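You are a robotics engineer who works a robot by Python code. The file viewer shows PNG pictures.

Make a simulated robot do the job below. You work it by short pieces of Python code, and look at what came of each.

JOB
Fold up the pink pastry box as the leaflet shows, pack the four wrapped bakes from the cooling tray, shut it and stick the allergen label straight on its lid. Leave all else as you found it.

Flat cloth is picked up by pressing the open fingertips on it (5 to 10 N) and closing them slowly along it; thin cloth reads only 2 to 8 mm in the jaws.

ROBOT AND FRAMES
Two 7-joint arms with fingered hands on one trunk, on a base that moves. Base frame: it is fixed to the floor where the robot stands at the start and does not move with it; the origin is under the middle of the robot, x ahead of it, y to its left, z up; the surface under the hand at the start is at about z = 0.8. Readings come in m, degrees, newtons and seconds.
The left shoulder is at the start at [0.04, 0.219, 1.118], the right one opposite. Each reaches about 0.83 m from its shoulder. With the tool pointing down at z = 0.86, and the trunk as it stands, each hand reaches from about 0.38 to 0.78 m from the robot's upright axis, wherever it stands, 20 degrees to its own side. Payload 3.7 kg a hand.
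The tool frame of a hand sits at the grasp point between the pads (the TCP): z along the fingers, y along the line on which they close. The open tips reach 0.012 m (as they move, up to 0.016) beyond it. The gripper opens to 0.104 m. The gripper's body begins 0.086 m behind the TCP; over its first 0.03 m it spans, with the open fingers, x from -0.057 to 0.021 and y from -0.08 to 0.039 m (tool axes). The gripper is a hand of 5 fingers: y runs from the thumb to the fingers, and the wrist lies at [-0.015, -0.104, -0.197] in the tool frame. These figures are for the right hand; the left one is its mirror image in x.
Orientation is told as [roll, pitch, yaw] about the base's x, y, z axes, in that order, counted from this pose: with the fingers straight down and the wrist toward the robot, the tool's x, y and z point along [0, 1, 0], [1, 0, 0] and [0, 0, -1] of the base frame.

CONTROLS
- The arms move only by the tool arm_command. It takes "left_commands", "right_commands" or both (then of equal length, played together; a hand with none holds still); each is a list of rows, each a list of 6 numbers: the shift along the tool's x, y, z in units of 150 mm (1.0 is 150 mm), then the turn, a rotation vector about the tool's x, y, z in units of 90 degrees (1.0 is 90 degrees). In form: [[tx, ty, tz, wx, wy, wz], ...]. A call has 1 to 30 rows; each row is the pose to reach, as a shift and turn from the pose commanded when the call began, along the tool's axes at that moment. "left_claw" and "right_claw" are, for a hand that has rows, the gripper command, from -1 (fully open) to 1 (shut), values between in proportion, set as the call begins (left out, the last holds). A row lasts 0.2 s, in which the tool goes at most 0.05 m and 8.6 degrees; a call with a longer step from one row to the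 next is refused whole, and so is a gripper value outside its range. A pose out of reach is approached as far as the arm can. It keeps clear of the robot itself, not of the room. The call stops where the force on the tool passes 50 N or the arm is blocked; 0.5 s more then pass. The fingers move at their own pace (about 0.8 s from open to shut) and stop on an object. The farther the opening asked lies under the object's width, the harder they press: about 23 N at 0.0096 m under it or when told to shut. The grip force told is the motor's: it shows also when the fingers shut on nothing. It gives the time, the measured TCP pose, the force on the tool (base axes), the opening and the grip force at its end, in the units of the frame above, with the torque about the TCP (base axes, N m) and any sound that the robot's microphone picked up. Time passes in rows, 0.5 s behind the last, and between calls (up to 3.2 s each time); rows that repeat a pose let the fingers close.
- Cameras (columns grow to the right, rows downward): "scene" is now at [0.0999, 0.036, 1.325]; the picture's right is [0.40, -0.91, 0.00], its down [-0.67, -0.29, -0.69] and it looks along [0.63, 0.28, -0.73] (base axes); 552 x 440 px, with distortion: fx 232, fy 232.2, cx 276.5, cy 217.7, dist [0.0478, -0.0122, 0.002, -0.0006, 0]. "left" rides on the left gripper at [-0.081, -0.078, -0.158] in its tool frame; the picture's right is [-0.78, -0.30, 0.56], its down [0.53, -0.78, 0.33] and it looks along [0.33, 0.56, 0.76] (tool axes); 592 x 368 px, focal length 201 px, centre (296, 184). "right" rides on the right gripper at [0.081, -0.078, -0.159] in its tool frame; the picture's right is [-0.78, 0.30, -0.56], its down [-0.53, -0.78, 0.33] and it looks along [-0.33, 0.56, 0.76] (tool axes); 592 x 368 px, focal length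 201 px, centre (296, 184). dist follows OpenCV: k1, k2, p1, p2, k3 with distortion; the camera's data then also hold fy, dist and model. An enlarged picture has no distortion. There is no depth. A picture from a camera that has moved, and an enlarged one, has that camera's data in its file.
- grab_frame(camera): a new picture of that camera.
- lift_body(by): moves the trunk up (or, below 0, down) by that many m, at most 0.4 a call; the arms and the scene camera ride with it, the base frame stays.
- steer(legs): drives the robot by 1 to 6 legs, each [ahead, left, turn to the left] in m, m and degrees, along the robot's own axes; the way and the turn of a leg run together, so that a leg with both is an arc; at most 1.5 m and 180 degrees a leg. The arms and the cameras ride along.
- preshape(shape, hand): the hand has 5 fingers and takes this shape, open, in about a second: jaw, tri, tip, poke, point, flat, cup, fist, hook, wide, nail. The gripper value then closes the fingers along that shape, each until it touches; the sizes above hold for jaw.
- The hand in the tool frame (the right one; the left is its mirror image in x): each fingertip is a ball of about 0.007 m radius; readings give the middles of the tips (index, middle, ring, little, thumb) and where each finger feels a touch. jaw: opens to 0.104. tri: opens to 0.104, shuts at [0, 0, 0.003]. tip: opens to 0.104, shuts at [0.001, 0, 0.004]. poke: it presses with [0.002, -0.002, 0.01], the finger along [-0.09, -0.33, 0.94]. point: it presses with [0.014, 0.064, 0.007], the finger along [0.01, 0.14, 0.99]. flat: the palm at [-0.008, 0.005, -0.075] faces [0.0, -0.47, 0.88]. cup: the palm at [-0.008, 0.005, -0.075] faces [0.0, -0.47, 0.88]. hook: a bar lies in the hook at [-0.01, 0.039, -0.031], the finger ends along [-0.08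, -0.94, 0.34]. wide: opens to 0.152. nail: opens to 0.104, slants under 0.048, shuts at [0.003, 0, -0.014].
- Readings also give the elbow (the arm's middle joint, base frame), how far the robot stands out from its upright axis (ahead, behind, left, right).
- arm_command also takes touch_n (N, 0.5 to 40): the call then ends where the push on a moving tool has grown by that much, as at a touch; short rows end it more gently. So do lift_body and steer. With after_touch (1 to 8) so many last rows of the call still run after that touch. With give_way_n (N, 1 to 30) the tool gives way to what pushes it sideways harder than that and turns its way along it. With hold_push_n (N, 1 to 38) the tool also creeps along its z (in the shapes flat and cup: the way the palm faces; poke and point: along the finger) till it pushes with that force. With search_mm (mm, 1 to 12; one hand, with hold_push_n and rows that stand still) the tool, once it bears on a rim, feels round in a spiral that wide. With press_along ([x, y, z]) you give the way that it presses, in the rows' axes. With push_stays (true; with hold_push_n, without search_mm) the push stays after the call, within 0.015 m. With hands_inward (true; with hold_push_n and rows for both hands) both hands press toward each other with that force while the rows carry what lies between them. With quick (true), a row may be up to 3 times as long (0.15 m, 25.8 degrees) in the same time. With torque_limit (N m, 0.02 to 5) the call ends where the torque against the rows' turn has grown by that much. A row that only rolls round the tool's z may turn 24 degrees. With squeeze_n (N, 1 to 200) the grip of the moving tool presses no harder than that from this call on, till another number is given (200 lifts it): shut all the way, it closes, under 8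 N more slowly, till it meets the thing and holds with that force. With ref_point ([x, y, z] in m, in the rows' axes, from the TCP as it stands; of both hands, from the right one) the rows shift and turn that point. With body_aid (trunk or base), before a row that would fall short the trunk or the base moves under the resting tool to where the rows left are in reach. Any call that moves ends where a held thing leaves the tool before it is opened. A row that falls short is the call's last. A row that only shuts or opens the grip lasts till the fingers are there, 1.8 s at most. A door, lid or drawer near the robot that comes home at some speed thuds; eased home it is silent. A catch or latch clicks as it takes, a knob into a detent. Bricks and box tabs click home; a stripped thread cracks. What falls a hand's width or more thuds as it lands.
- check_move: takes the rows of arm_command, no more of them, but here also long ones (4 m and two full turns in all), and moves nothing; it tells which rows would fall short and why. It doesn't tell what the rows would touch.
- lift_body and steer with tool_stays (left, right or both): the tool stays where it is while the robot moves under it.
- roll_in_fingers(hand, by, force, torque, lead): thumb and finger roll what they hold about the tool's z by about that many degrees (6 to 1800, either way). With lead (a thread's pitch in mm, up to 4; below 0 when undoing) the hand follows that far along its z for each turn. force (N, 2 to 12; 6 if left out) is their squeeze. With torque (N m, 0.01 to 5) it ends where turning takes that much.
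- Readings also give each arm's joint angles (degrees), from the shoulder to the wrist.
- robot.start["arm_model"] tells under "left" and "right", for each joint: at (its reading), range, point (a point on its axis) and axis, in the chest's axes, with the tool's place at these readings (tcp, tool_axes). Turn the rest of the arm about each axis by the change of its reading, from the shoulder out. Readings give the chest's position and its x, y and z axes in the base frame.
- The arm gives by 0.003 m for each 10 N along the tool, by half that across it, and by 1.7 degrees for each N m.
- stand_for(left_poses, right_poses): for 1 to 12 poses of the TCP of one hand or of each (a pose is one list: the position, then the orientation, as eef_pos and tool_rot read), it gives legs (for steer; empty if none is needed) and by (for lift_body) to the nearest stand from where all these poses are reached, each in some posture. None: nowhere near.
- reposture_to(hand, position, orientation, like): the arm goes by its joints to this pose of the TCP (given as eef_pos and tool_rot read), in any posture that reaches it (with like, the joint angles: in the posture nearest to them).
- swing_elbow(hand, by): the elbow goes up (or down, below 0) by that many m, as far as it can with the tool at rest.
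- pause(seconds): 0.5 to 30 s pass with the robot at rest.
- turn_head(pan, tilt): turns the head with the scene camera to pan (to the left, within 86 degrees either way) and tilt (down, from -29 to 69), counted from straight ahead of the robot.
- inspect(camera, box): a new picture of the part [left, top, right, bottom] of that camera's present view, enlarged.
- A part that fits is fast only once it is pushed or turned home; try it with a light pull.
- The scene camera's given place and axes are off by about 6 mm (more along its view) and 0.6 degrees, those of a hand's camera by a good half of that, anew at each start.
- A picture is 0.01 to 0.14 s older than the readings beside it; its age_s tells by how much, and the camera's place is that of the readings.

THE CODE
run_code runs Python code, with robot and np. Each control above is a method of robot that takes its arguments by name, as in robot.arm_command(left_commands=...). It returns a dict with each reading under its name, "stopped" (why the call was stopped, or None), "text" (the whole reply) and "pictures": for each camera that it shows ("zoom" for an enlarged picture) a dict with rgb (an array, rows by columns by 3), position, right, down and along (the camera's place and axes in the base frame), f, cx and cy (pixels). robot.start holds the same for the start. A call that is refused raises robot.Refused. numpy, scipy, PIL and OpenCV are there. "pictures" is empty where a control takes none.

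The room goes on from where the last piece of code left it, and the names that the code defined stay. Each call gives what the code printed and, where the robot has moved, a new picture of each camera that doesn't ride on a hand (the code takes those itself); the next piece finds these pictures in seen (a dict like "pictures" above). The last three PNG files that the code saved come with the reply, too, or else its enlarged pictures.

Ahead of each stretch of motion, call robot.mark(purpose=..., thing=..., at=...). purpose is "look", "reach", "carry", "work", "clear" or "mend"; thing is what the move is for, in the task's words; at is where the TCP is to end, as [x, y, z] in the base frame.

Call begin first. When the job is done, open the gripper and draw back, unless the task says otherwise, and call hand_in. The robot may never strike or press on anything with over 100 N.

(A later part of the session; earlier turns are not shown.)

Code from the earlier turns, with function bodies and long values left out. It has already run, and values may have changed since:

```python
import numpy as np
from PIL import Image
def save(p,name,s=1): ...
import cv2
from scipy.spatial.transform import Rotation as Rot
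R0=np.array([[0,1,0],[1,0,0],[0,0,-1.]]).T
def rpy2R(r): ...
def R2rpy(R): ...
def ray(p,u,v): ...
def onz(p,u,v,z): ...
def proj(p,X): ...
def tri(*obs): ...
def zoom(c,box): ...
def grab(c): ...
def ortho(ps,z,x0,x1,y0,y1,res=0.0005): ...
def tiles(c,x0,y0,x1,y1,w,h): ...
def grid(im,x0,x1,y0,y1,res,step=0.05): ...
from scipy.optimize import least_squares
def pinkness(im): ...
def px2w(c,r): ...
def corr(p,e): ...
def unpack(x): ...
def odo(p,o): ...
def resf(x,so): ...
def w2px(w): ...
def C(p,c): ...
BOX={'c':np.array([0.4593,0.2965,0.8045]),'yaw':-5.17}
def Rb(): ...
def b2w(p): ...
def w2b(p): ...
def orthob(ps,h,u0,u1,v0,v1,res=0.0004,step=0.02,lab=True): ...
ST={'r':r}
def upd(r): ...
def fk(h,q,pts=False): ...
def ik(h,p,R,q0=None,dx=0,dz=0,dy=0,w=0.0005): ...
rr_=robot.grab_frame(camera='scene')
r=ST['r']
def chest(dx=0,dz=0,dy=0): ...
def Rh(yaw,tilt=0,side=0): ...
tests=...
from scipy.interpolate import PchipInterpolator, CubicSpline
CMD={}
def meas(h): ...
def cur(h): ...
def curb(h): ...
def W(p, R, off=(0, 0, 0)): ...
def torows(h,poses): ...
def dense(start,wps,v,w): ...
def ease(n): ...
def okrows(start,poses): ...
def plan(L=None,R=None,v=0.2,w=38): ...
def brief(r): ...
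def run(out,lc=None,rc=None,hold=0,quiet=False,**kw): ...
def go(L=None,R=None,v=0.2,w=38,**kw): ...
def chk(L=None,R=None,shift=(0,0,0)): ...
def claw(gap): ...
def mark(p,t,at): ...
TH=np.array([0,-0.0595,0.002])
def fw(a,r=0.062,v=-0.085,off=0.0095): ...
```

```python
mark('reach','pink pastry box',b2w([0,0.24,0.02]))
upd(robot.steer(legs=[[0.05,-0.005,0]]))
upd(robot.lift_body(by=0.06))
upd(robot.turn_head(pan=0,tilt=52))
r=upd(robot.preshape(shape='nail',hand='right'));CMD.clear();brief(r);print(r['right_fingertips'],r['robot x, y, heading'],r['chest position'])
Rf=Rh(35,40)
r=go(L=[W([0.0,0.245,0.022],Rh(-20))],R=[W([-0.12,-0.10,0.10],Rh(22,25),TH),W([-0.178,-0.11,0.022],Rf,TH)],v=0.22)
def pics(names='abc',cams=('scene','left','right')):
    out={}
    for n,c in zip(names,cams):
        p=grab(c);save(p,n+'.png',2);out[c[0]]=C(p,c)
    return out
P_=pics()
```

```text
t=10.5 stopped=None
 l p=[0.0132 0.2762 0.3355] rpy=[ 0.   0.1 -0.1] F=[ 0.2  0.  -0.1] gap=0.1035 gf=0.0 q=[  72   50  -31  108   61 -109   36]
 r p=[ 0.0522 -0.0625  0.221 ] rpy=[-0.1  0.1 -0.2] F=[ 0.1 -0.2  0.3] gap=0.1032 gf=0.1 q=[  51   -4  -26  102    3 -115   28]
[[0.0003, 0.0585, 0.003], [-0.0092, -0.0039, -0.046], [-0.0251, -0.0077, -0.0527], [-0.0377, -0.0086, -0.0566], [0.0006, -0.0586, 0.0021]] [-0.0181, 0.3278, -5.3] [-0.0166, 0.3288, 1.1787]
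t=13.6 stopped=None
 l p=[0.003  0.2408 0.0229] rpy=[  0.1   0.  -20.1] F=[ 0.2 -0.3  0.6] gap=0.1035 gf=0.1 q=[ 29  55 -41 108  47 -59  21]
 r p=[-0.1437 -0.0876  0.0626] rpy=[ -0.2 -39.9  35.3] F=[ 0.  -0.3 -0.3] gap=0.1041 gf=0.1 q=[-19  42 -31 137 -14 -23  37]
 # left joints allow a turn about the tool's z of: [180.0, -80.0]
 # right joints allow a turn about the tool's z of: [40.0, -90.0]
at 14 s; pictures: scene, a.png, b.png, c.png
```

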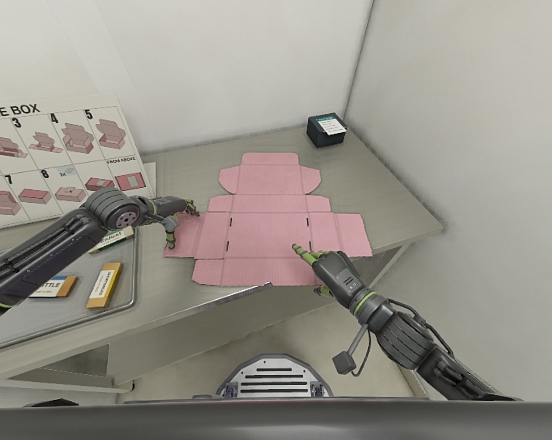

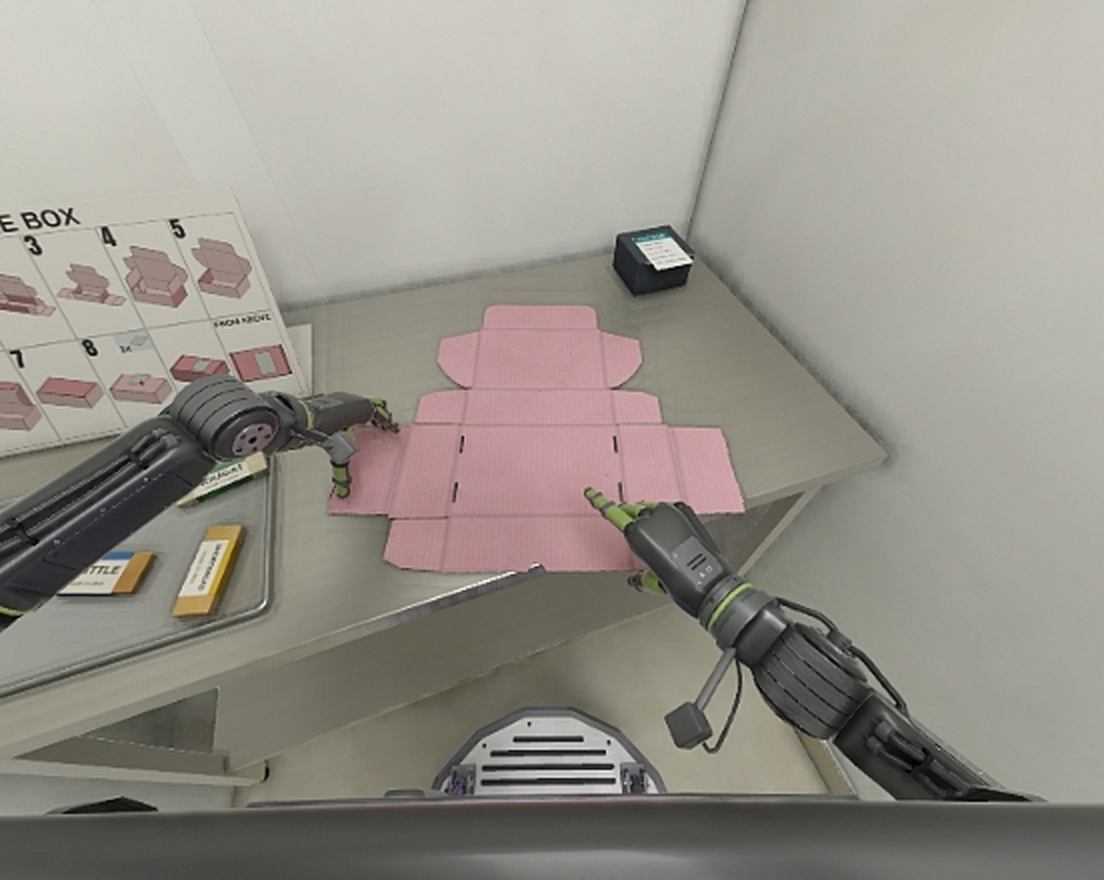

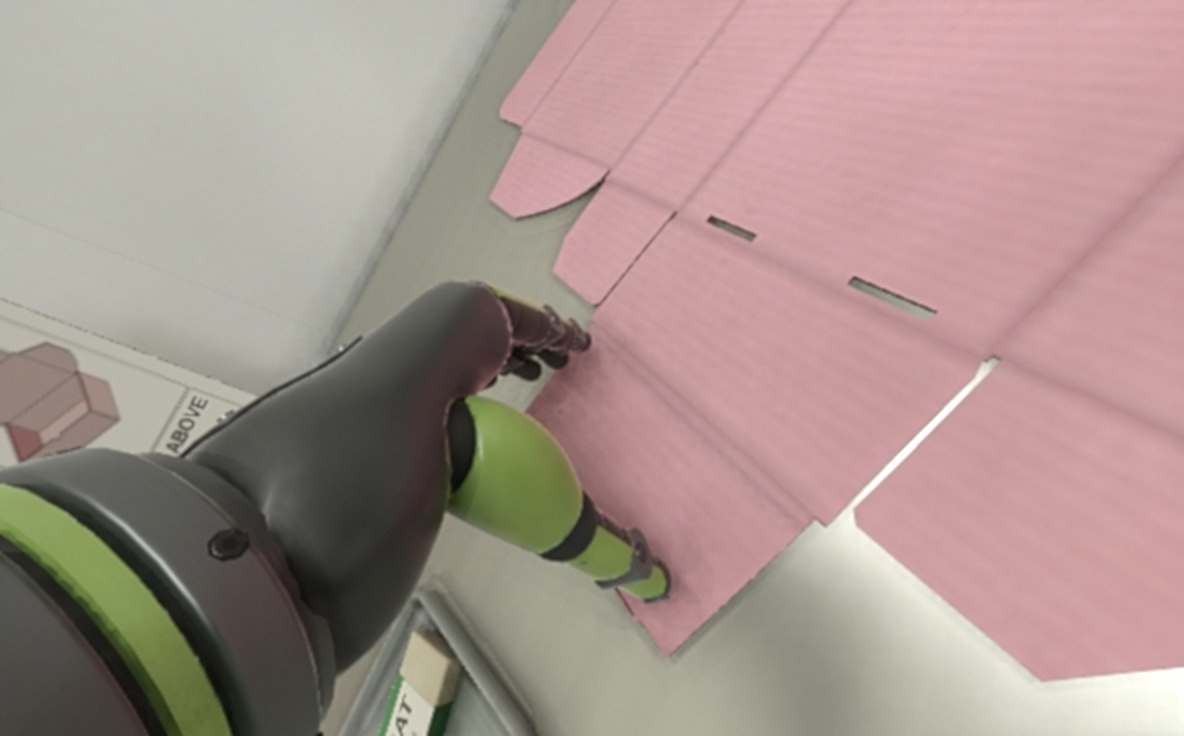

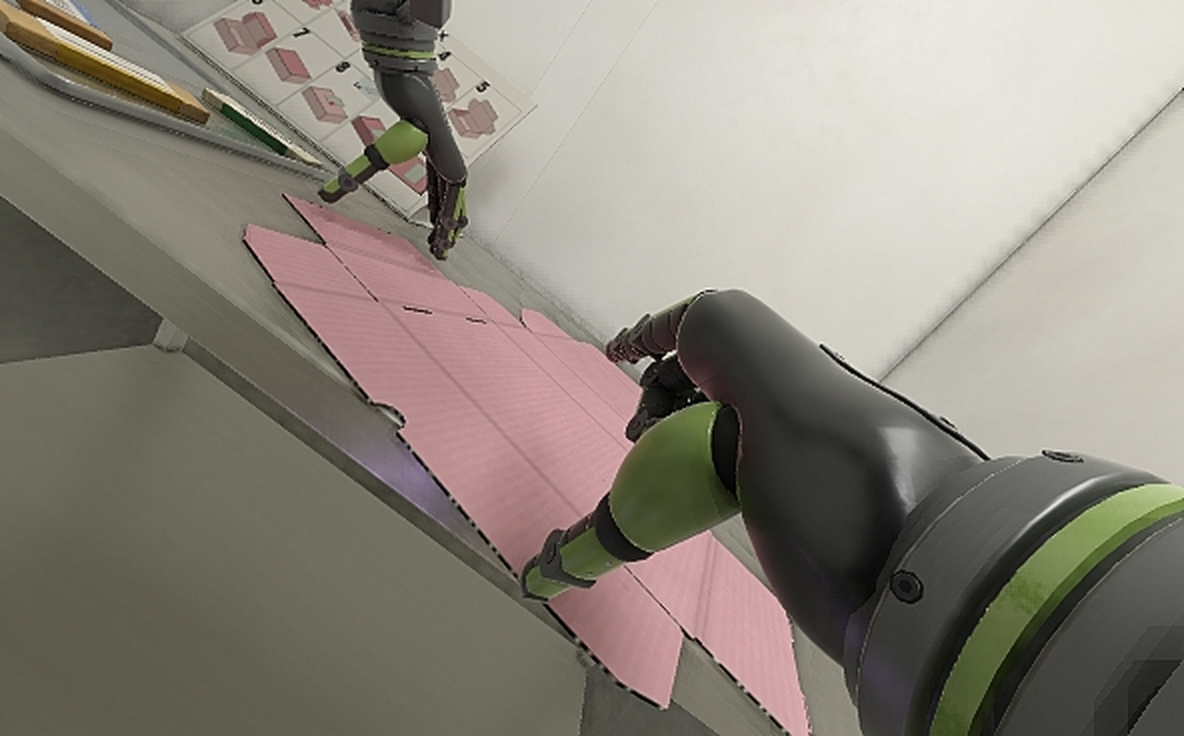

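```python
CMD.clear()
mark('work','pink pastry box: hold down',b2w([0,0.245,0.008]))
r=go(L=[W([0.0,0.245,0.0],Rh(-20))],v=0.04,touch_n=3)
CMD.clear()
r=run({'left':[cur('left')]*4},hold_push_n=10,push_stays=True)
print(r['left_fingertips'])
TH4=np.array([0,-0.029,0.0])
mark('reach','front wall of the box',b2w([-0.16,-0.09,0.0]))
r=go(R=[W([-0.180,-0.105,-0.014],Rf,TH4)],rc=claw(0.044),v=0.08)
print(r['right_fingertips'])
P_=pics()
save(zoom('right',[230,130,400,320]),'a.png',2)
save(zoom('scene',[290,240,370,320]),'b.png',2)
```

```text
t=15.0 stopped=stopped in row 3 (left hand): the force on the tool changed by as much as was asked; the commanded pose now lies on the row's line, as far along as the tool got
 l p=[-0.0004  0.2441  0.0102] rpy=[  0.   -0.1 -20.1] F=[ 0.3 -0.8 -0.4] gap=0.1035 gf=0.1 q=[ 27  55 -41 108  46 -56  21]
 r p=[-0.1436 -0.0875  0.0626] rpy=[ -0.1 -39.9  35.3] F=[ 0.  -0.3  0.7] gap=0.1041 gf=0.0 q=[-19  42 -31 137 -14 -23  37]
 # left joints allow a turn about the tool's z of: [180.0, -80.0]
 # stopped in row 3 (left hand): the force on the tool changed by as much as was asked; the commanded pose now lies on the row's line, as far along as the tool got
t=16.0 stopped=None
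 l p=[0.0011 0.2452 0.0076] rpy=[  0.2  -1.1 -20.2] F=[-1.1  0.6  8.7] gap=0.1030 gf=0.0 q=[ 26  55 -41 108  45 -55  21]
 r p=[-0.1442 -0.0891  0.0645] rpy=[ -0.1 -40.   35.4] F=[ 0.3 -0.1 -0.2] gap=0.1041 gf=0.0 q=[-19  42 -31 137 -14 -23  37]
 # left_mean force: [-0.83, 0.35, 6.45]
 # left_still pressing with: 10
 # left_touch: [-, [0.0092, 0.0619, 0.0106], -, -, [-0.0003, -0.0592, 0.0091]]
 # right_mean force: [0.16, 0.32, 0.39]
 # left joints allow a turn about the tool's z of: [180.0, -90.0]
[[-0.0064, 0.0578, 0.0023], [0.0108, 0.0588, 0.0033], [0.0285, 0.0607, -0.0002], [0.0429, 0.0573, -0.0188], [0.0003, -0.0602, 0.002]]
t=18.0 stopped=None
 l p=[0.0012 0.245  0.0078] rpy=[  0.2  -1.5 -20.1] F=[-3.   1.9 10.2] gap=0.0985 gf=0.1 q=[ 26  55 -40 108  45 -55  21]
 r p=[-0.1618 -0.0913  0.0063] rpy=[ -0.1 -40.   35.4] F=[-0.5 -0.   1.4] gap=0.0438 gf=0.1 q=[-26  36 -28 127 -20 -11  36]
 # left_still pressing with: 10
 # left_touch: [-, [0.0095, 0.0609, 0.0123], -, -, [-0.0003, -0.0601, 0.0079]]
 # right joints allow a turn about the tool's z of: [50.0, -100.0]
[[0.0013, 0.0288, -0.0133], [-0.0087, -0.0038, -0.0472], [-0.0247, -0.0065, -0.0563], [-0.0367, -0.0075, -0.0624], [0.0009, -0.0298, -0.0163]]
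at 18 s; pictures: scene, c.png, a.png, b.png
```

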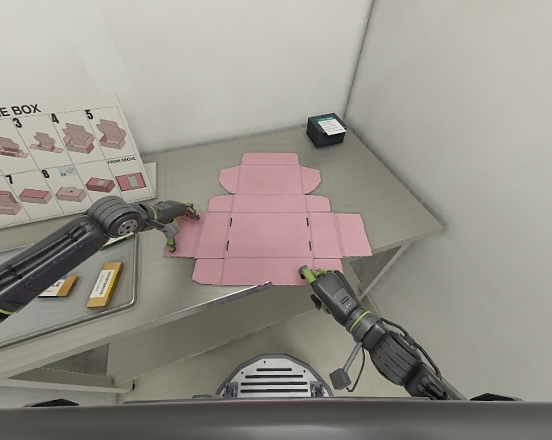

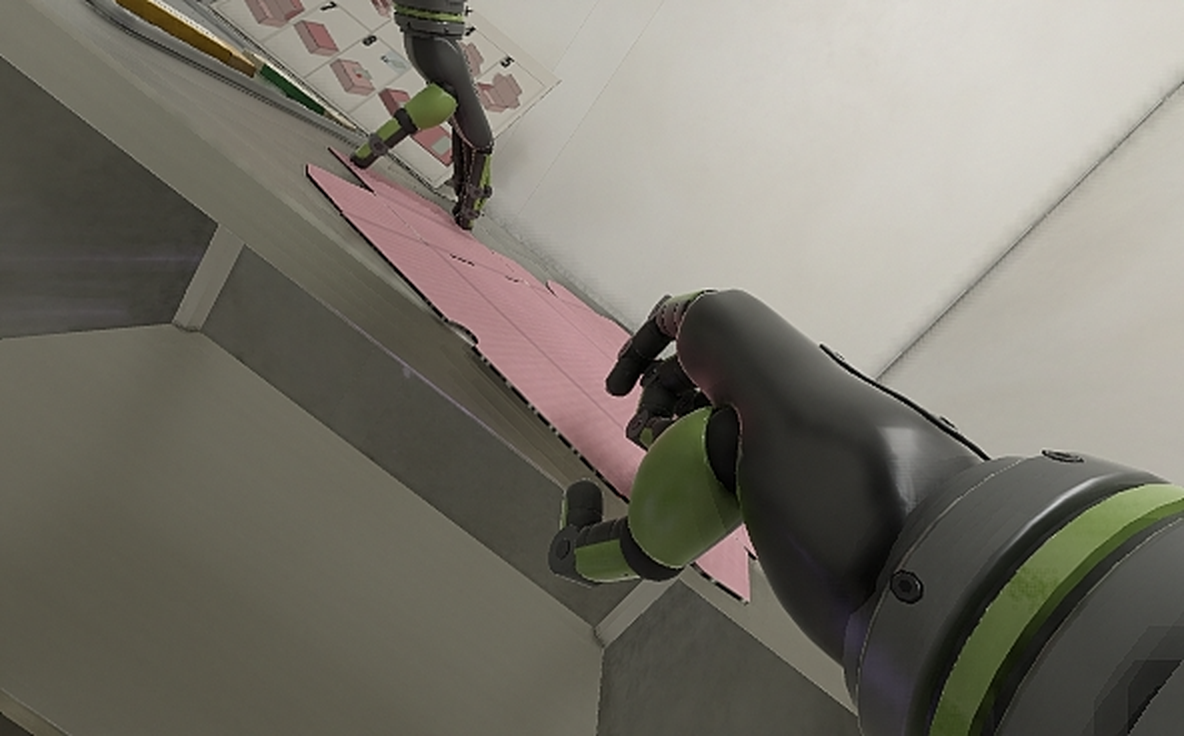

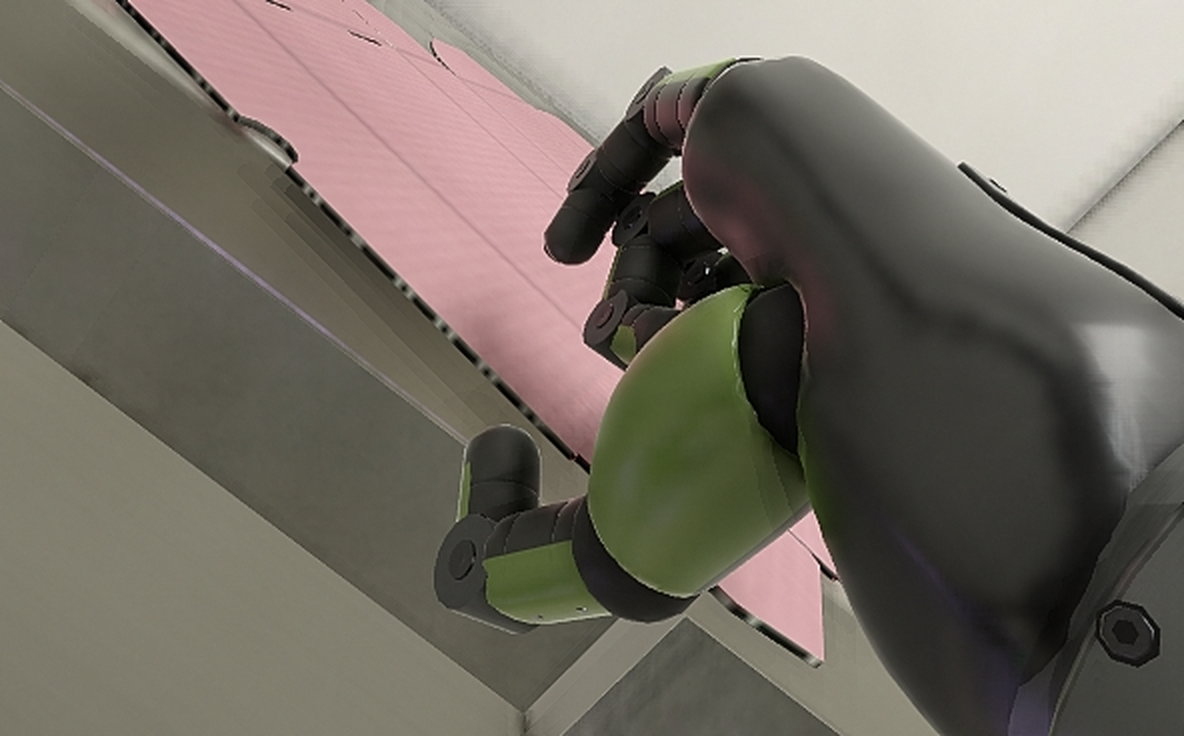

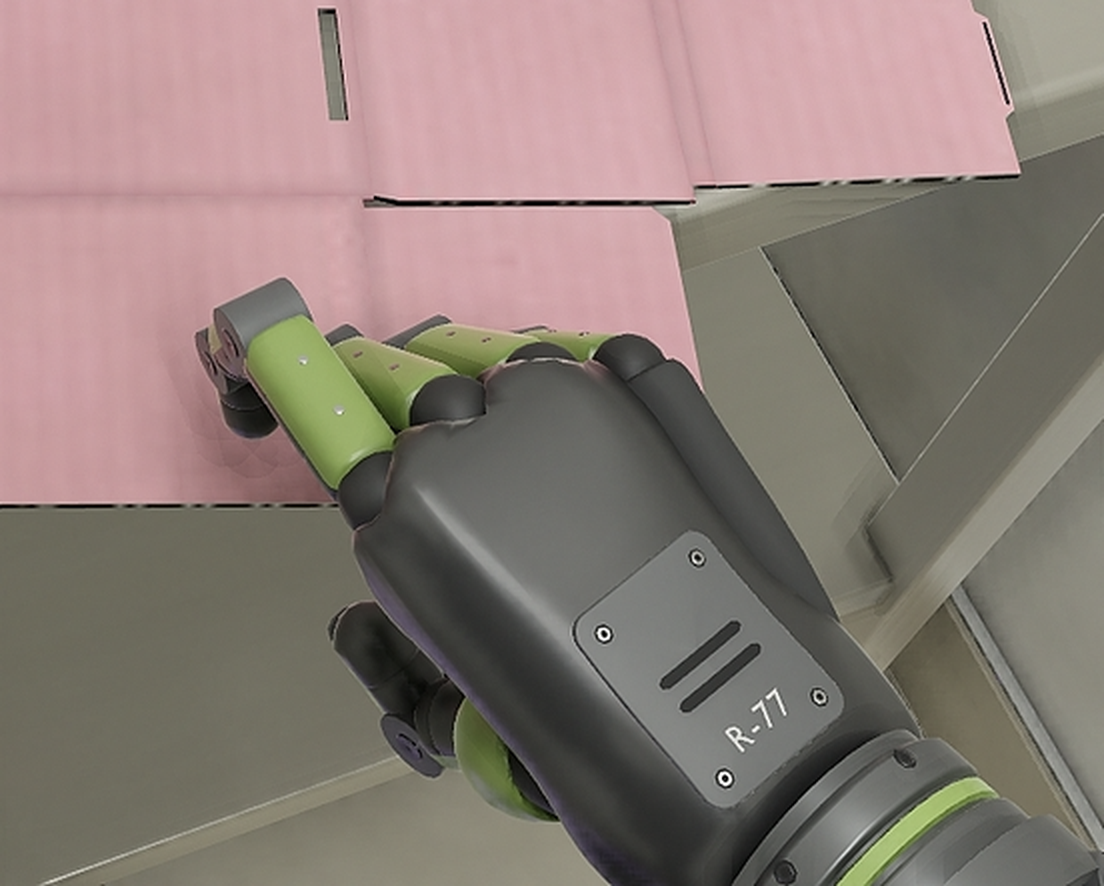

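```python
BOX['c'][2]=0.8035
TH4=np.array([0.001,-0.0298,-0.0163]);IX4=np.array([0.001,0.0288,-0.0133])
CMD.clear()
mark('work','front wall of the box: fold up',b2w([-0.03,-0.08,0.045]))
wp=[W([-0.172,-0.10,-0.015],Rf,TH4),W([-0.148,-0.088,-0.015],Rf,TH4)]
for a,yaw,tilt in [(8,33,40),(25,30,38),(45,26,33),(65,23,27),(85,20,20),(103,20,15),(120,20,10)]:
    wp.append(W(fw(a,r=0.062,v=-0.08,off=0.009),Rh(yaw,tilt),TH4))
r=go(R=wp,v=0.07,w=25)
P_=pics()
save(zoom('scene',[170,180,370,340]),'a.png',2)
```

```text
t=21.3 stopped=None
 l p=[0.0034 0.2437 0.0094] rpy=[  0.2  -0.9 -19.7] F=[ 2.5 -0.3  9.2] gap=0.0932 gf=0.1 q=[ 27  55 -41 107  45 -56  21]
 r p=[-0.0229 -0.0728  0.0457] rpy=[  0.2 -10.   19.9] F=[-2.4 -3.1 -0.7] gap=0.0443 gf=0.0 q=[ 18  19 -36 119   9 -77  25]
 # left_still pressing with: 10
 # left_touch: [-, [0.0092, 0.0613, 0.0114], -, -, [-0.0031, -0.0605, 0.0083]]
 # right_touch: [[-0.0031, 0.0252, -0.0066], -, -, -, [-0.0041, -0.0424, -0.0286]]
 # right joints allow a turn about the tool's z of: [60.0, -230.0]
at 23 s; pictures: scene, b.png, c.png, a.png
```

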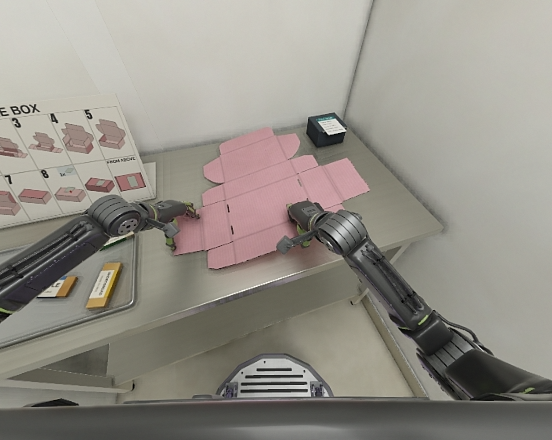

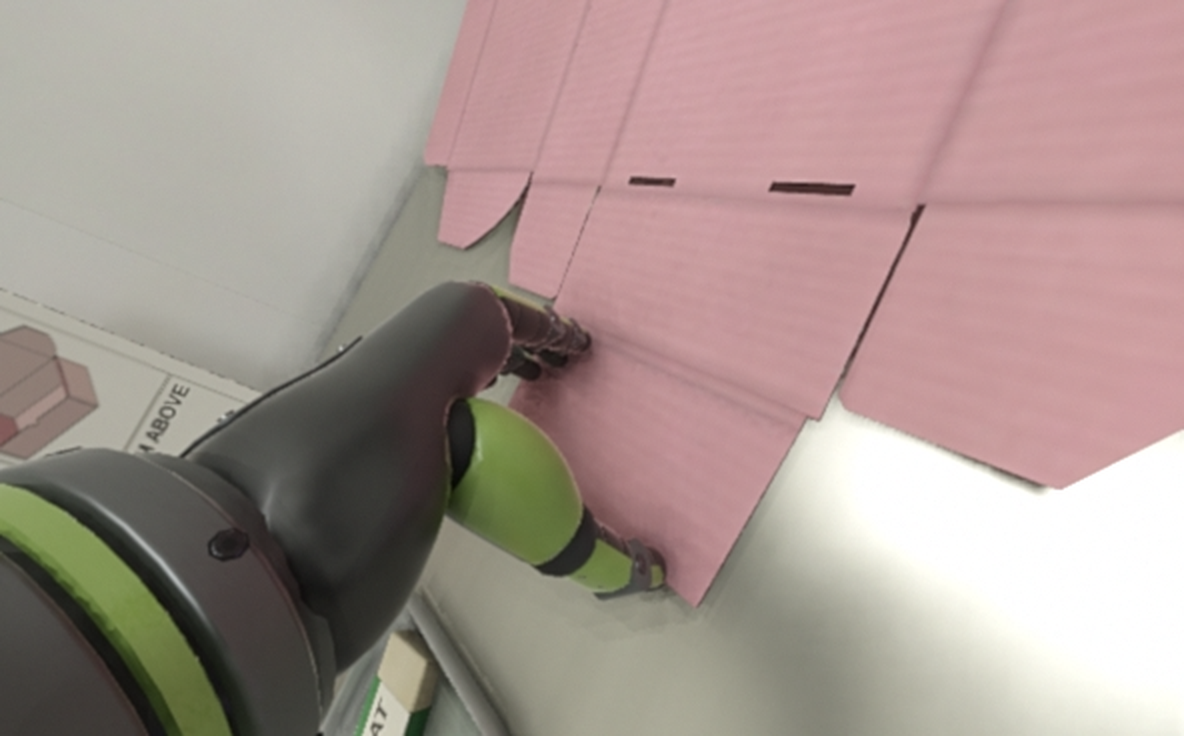

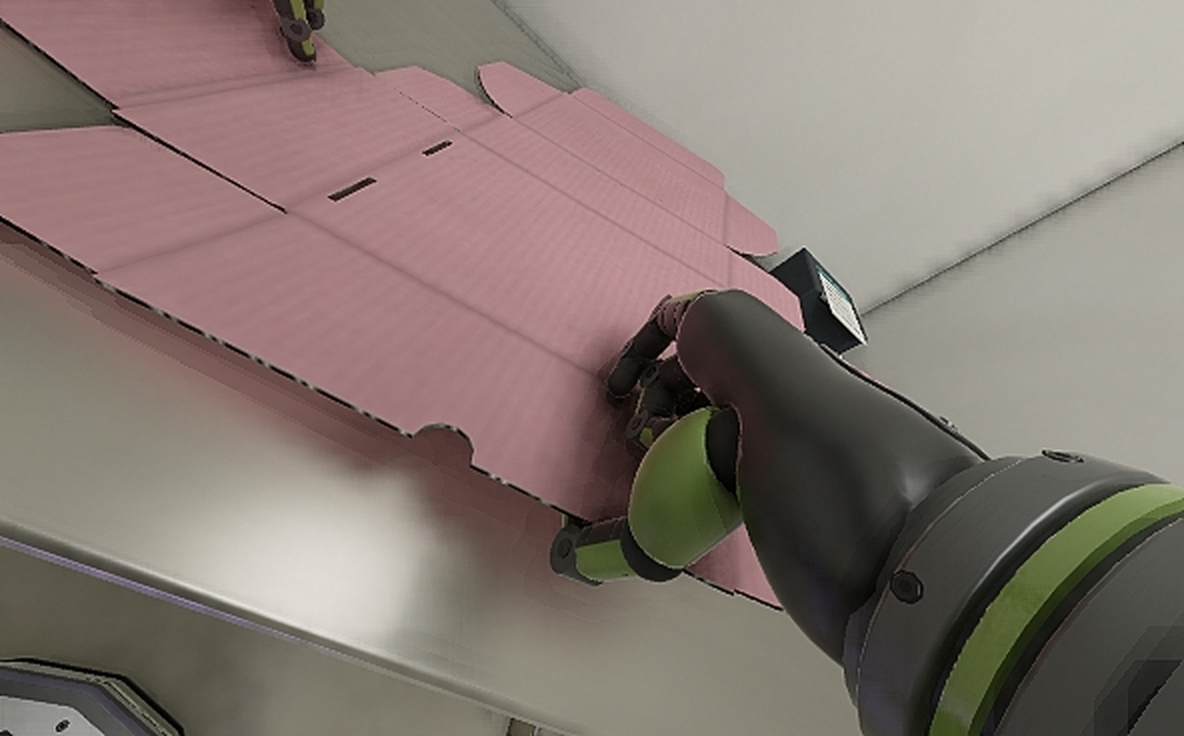

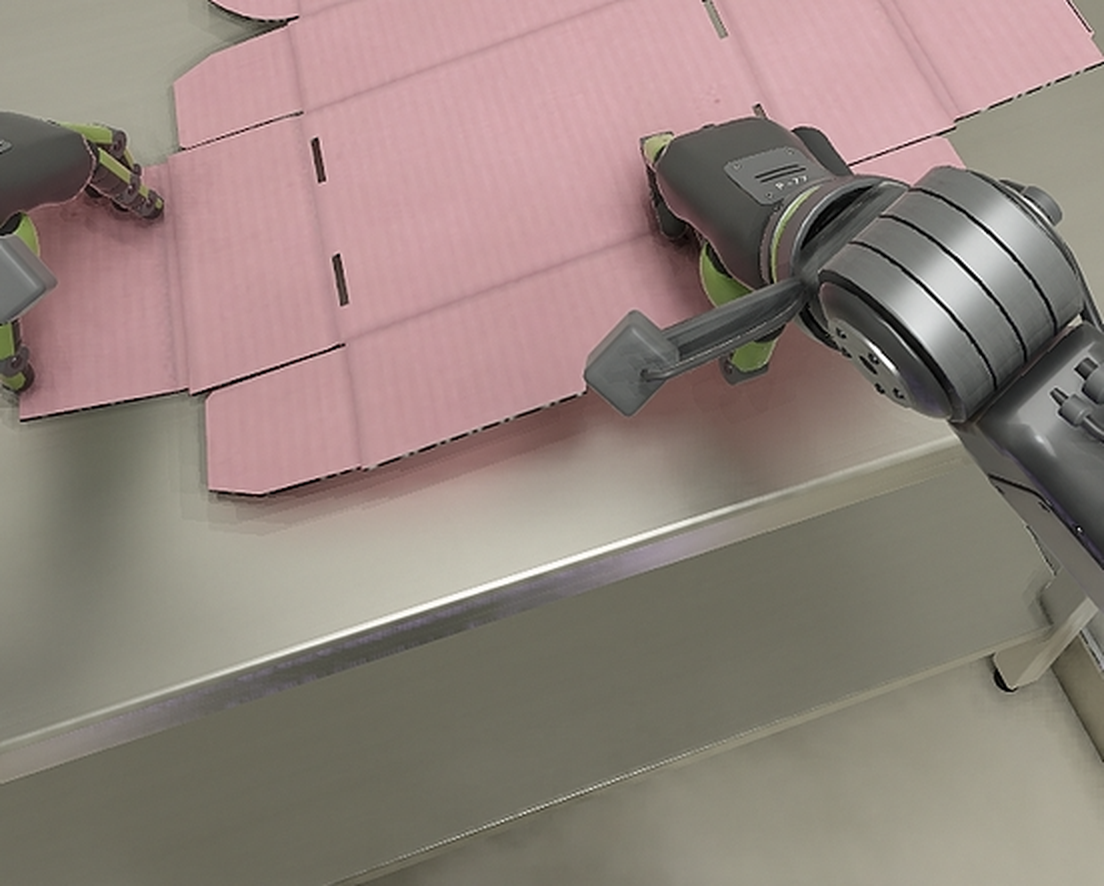

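```python
HZ=-0.0015
def mk():
    P={}
    P['base']=(None,None,None,[(-.079,-.124),(.079,-.124),(.079,.124),(-.079,.124)])
    P['F']=('base',(-.079,0),(0,1,0),[(-.079,-.1205),(-.157,-.1205),(-.157,-.01),(-.147,0),(-.157,.01),(-.157,.1205),(-.079,.1205)])
    P['B']=('base',(.079,0),(0,-1,0),[(.079,-.1205),(.157,-.1205),(.157,.1205),(.079,.1205)])
    P['lid']=('B',(.157,0),(0,-1,0),[(.157,-.1125),(.31,-.1125),(.31,.1125),(.157,.1125)])
    P['tuck']=('lid',(.31,0),(0,-1,0),[(.31,-.107),(.365,-.107),(.378,-.1),(.383,-.087),(.383,.087),(.378,.1),(.365,.107),(.31,.107)])
    for n,s in [('L',1),('R',-1)]:
        ear=[(.082,.1205),(.082,.19),(.086,.195),(.139,.195),(.152,.17),(.155,.1205)]
        P['eF'+n]=('F',(0,s*.1205),(s,0,0),[(-u,s*v) for u,v in ear])
        P['eB'+n]=('B',(0,s*.1205),(s,0,0),[(u,s*v) for u,v in ear])
        P['o'+n]=('base',(0,s*.124),(s,0,0),[(-.08,s*.124),(-.08,s*.202),(.08,s*.202),(.08,s*.124)])
        P['s'+n]=('o'+n,(0,s*.202),(s,0,0),[(-.076,s*.202),(-.076,s*.209),(.076,s*.209),(.076,s*.202)])
        P['i'+n]=('s'+n,(0,s*.209),(s,0,0),[(-.076,s*.209),(-.073,s*.285),(.073,s*.285),(.076,s*.209)])
        P['w'+n]=('lid',(0,s*.1125),(s,0,0),[(u,s*v) for u,v in [(.158,.1125),(.162,.127),(.175,.145),(.195,.163),(.224,.181),(.28,.181),(.304,.1125)]])
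    return P
PAN=mk()
ANG={k:0. for k in PAN if k!='base'}
def ptb(pn,uv,ang=None,z=0):
    ang=ANG if ang is None else ang
    p=np.array([uv[0],uv[1],z],float)
    while PAN[pn][0]:
        par,h,ax,_=PAN[pn];h=np.array([h[0],h[1],HZ])
        p=Rot.from_rotvec(np.array(ax)*np.radians(ang[pn])).apply(p-h)+h;pn=par
    return p
def ptw(pn,uv,ang=None,pose=None,z=0):
    p=ptb(pn,uv,ang,z)
    if pose is None: return b2w(p)
    return Rot.from_euler('xyz',pose[3:],degrees=True).apply(p)+pose[:3]
def pose0(): return np.array([*BOX['c'],0,0,BOX['yaw']])
def fit(picks,free,dof=(0,1,5),pose=None,prior=0.002):
    pose=pose0() if pose is None else np.array(pose,float);dof=list(dof)
    def un(x):
        ps=pose.copy();ps[dof]=x[:len(dof)];a=dict(ANG);a.update(zip(free,x[len(dof):]));return ps,a
    x0=np.array(list(pose[dof])+[ANG[k] for k in free])
    def f(x,pr=True):
        ps,a=un(x);o=[]
        for cam,u,v,pn,uv in picks:
            X=ptw(pn,uv,a,ps);d=(X-cam['position'])@cam['along']
            o+=list((proj(cam,X)[0]-(u,v))/cam['f']*d*1000)
        return np.array(o+(list((x-x0)[len(dof):]*prior) if pr else []))
    s=least_squares(f,x0,x_scale=[0.001 if d<3 else 1 for d in dof]+[1]*len(free))
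    ps,a=un(s.x)
    print('pose',ps,{k:round(float(a[k]),1) for k in free},'res mm',np.linalg.norm(f(s.x,False).reshape(-1,2),axis=1).round(1))
    return ps,a
def draw(cam,name,ang=None,pose=None,s=2,pts=()):
    im=cv2.resize(cam['rgb'],None,fx=s,fy=s,interpolation=cv2.INTER_CUBIC)
    def pl(X,closed=True,col=(0,0,255)):
        X=np.array(X);Y=np.roll(X,-1,0)
        for a,b in zip(X,Y):
            Z=a+np.linspace(0,1,6)[:,None]*(b-a)
            if ((Z-cam['position'])@cam['along']).min()<0.03: continue
            cv2.polylines(im,[((proj(cam,Z)+0.5)*s*8-4).astype(np.int32)],False,col,1,cv2.LINE_AA,3)
    for pn in PAN: pl([ptw(pn,uv,ang,pose) for uv in PAN[pn][3]])
    for su in (1,-1):
        for sv in (1,-1): pl([ptw('base',(su*u,sv*v),ang,pose) for u,v in [(.0255,.1142),(.058,.1142),(.058,.119),(.0255,.119)]])
    for X in pts:
        u,v=(proj(cam,X)[0]+0.5)*s;cv2.drawMarker(im,(int(u),int(v)),(255,0,0),cv2.MARKER_CROSS,12,1)
    Image.fromarray(im).save(name)
def Z(c,box): return C(zoom(c,box),c)
zs=Z('scene',[160,110,380,286])
save(zs,'a.png',2)
print(ST['r']['right_fingertips'],ST['r']['right_wrist_torque'],ST['r']['left_wrist_torque'])
```

```text
[[0.0019, 0.0296, -0.0138], [-0.0087, -0.0038, -0.0472], [-0.0247, -0.0065, -0.0563], [-0.0367, -0.0075, -0.0624], [0.0007, -0.0299, -0.0152]] [0.08, -0.15, 0.11] [-0.07, -0.21, 0.16]
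at 25 s; pictures: a.png
```

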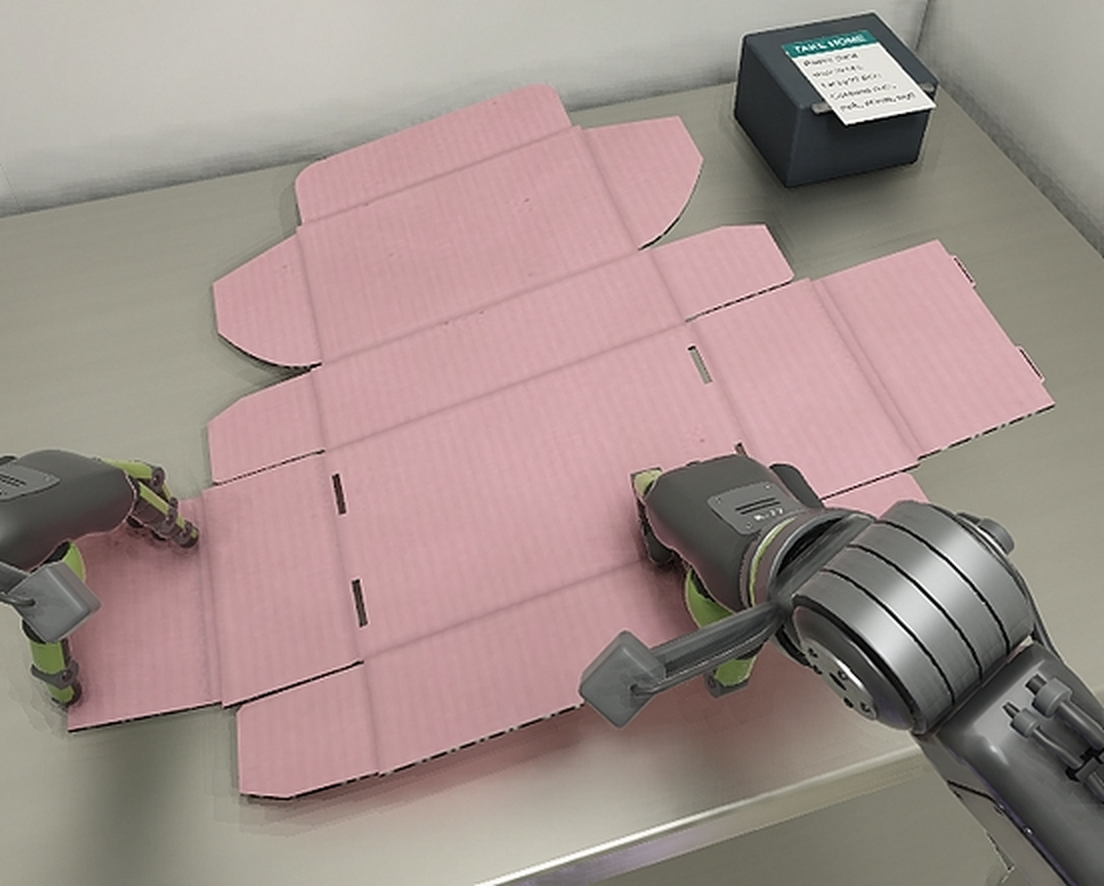

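```python
def pk(cam,lst,s=2): return [(cam,(u+.5)/s-.5,(v+.5)/s-.5,pn,uv) for u,v,pn,uv in lst]
picks=pk(zs,[(336,475,'base',(.058,.1166)),(364,626,'base',(-.058,.1166)),(692,347,'base',(.058,-.1166)),(1054,405,'iR',(-.073,-.285)),(937,240,'iR',(.073,-.285)),(69,729,'iL',(-.073,.285)),(223,706,'oL',(-.08,.202)),(203,492,'oL',(.08,.202)),(380,773,'F',(-.157,.1205)),(240,793,'eFL',(-.139,.195)),(681,117,'wR',(.28,-.181)),(213,282,'wL',(.28,.181)),(581,126,'lid',(.31,-.1125)),(297,226,'lid',(.31,.1125))])
picks+=pk(P_['r'],[(412,434,'F',(-.157,.01)),(474,466,'F',(-.157,-.01)),(95,272,'F',(-.157,.1205)),(332,199,'base',(-.058,.1166)),(449,142,'base',(.058,.1166))])
picks+=pk(P_['l'],[(854,190,'base',(-.058,.1166)),(630,181,'base',(.058,.1166)),(697,605,'iL',(-.073,.285)),(821,420,'oL',(-.08,.202))])
ps,a=fit(picks,['F','oL','iL','B','oR'],dof=range(6))
print(w2b(ps[:3]))
draw(P_['r'],'a.png',a,ps)
def tipw(h,t):
    p,R=meas(h);return p+R@np.array(t)
Rp=Rot.from_euler('xyz',ps[3:],degrees=True).as_matrix()
for t in [TH4,IX4]: print(Rp.T@(tipw('right',t)-ps[:3]))
for t in [[0.0108,0.0588,0.0033],[0,-0.058,0.002]]: print(Rp.T@(tipw('left',t)-ps[:3]))
```

```text
pose [  0.5308   0.2969   0.8464 -12.7215  -0.1415   9.4643] {'F': 9.0, 'oL': 1.4, 'iL': 12.0, 'B': -0.4, 'oR': 0.6} res mm [0.5 0.8 1.4 1.5 1.9 1.6 1.4 0.5 0.6 0.2 1.  0.8 0.6 1.  2.7 1.  1.3 1.1 2.1 1.5 1.8 2.6 2.3]
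[0.0711 0.0069 0.0429]
[-0.1432 -0.057   0.0015]
[-0.0852 -0.0534  0.0096]
[0.0488 0.2245 0.0138]
[-0.0537  0.2801  0.026 ]
at 25 s; pictures: a.png
```

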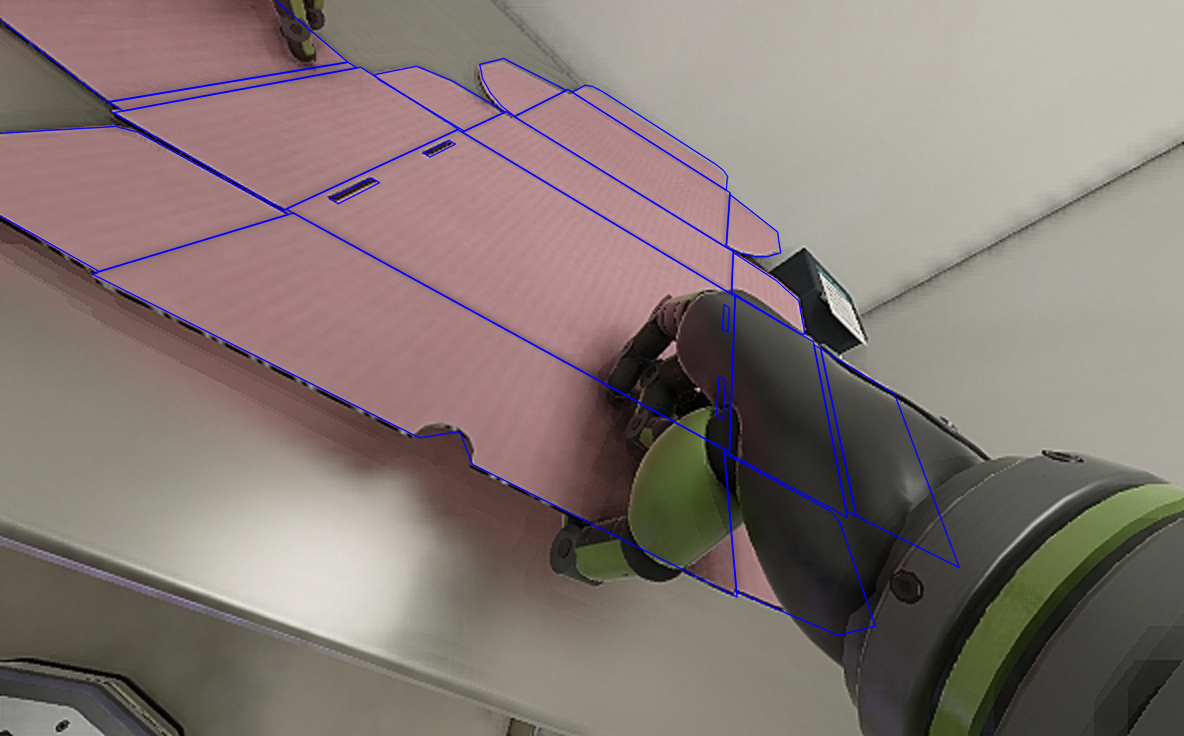

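```python
CMD.clear()
p,R_=meas('right')
mark('mend','pink pastry box: set it down again',p+[0,0,-0.042])
dz=w2b(tipw('right',TH4))[2]-0.011
r=go(R=[(p+np.array([0.001,-0.005,-dz]),R_)],v=0.07)
BOX['c']=np.array([0.5315,0.2915,0.8035]);BOX['yaw']=9.5
CMD.clear()
pl,Rl=meas('left')
mark('mend','pink pastry box: hold its floor down',b2w([0.015,0.06,0.02]))
r=go(L=[(pl+[0,0,0.025],Rl),W([0.01,0.16,0.06],Rh(-60)),W([0.015,0.06,0.035],Rh(-90))],lc=claw(0.08),v=0.18)
print(r['left_fingertips'])
P_=pics()
zs=Z('scene',[160,110,380,286]);save(zs,'a.png',2)
```

```text
t=26.1 stopped=None
 l p=[0.0037 0.2436 0.0096] rpy=[  0.2  -1.2 -20. ] F=[1.4 0.6 9.9] gap=0.0934 gf=0.2 q=[ 27  55 -41 107  45 -55  21]
 r p=[-0.0213 -0.0761 -0.001 ] rpy=[  0.3 -10.2  19.8] F=[-0.2 -1.9 -1.7] gap=0.0434 gf=0.1 q=[ 14  20 -37 114   7 -68  25]
 # left_still pressing with: 10
 # left_touch: [-, [0.0082, 0.0618, 0.0112], -, -, [-0.0033, -0.0612, 0.0088]]
 # right_touch: [[0.0049, 0.024, -0.0057], -, -, -, [0.0006, -0.0318, -0.0225]]
 # right joints allow a turn about the tool's z of: [60.0, -230.0]
t=27.1 stopped=stopped in row 3 (left hand): the held thing left the tool; the commanded pose is now the measured one
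 l p=[-0.0071  0.2553  0.0245] rpy=[ -0.2  -0.2 -34.5] F=[ 0.3 -0.9  0.3] gap=0.0446 gf=18.6 q=[ 28  56 -40 109  47 -58  21]
 r p=[-0.1105 -0.0502 -0.0013] rpy=[  0.2 -10.2   5.1] F=[ 0.8 -0.7 -0.4] gap=0.0451 gf=0.1 q=[ 14  20 -37 114   7 -68  25]
 # right_touch: [[0.0052, 0.0265, -0.0061], -, -, -, [0.0015, -0.0325, -0.0234]]
 # left joints allow a turn about the tool's z of: [180.0, -80.0]
 # stopped in row 3 (left hand): the held thing left the tool; the commanded pose is now the measured one
[[-0.0061, 0.031, 0.0049], [0.0111, 0.0393, 0.0041], [0.0272, 0.0482, -0.0002], [0.0435, 0.0487, -0.0148], [-0.0008, -0.0176, 0.0024]]
at 28 s; pictures: scene, b.png, c.png, a.png
```

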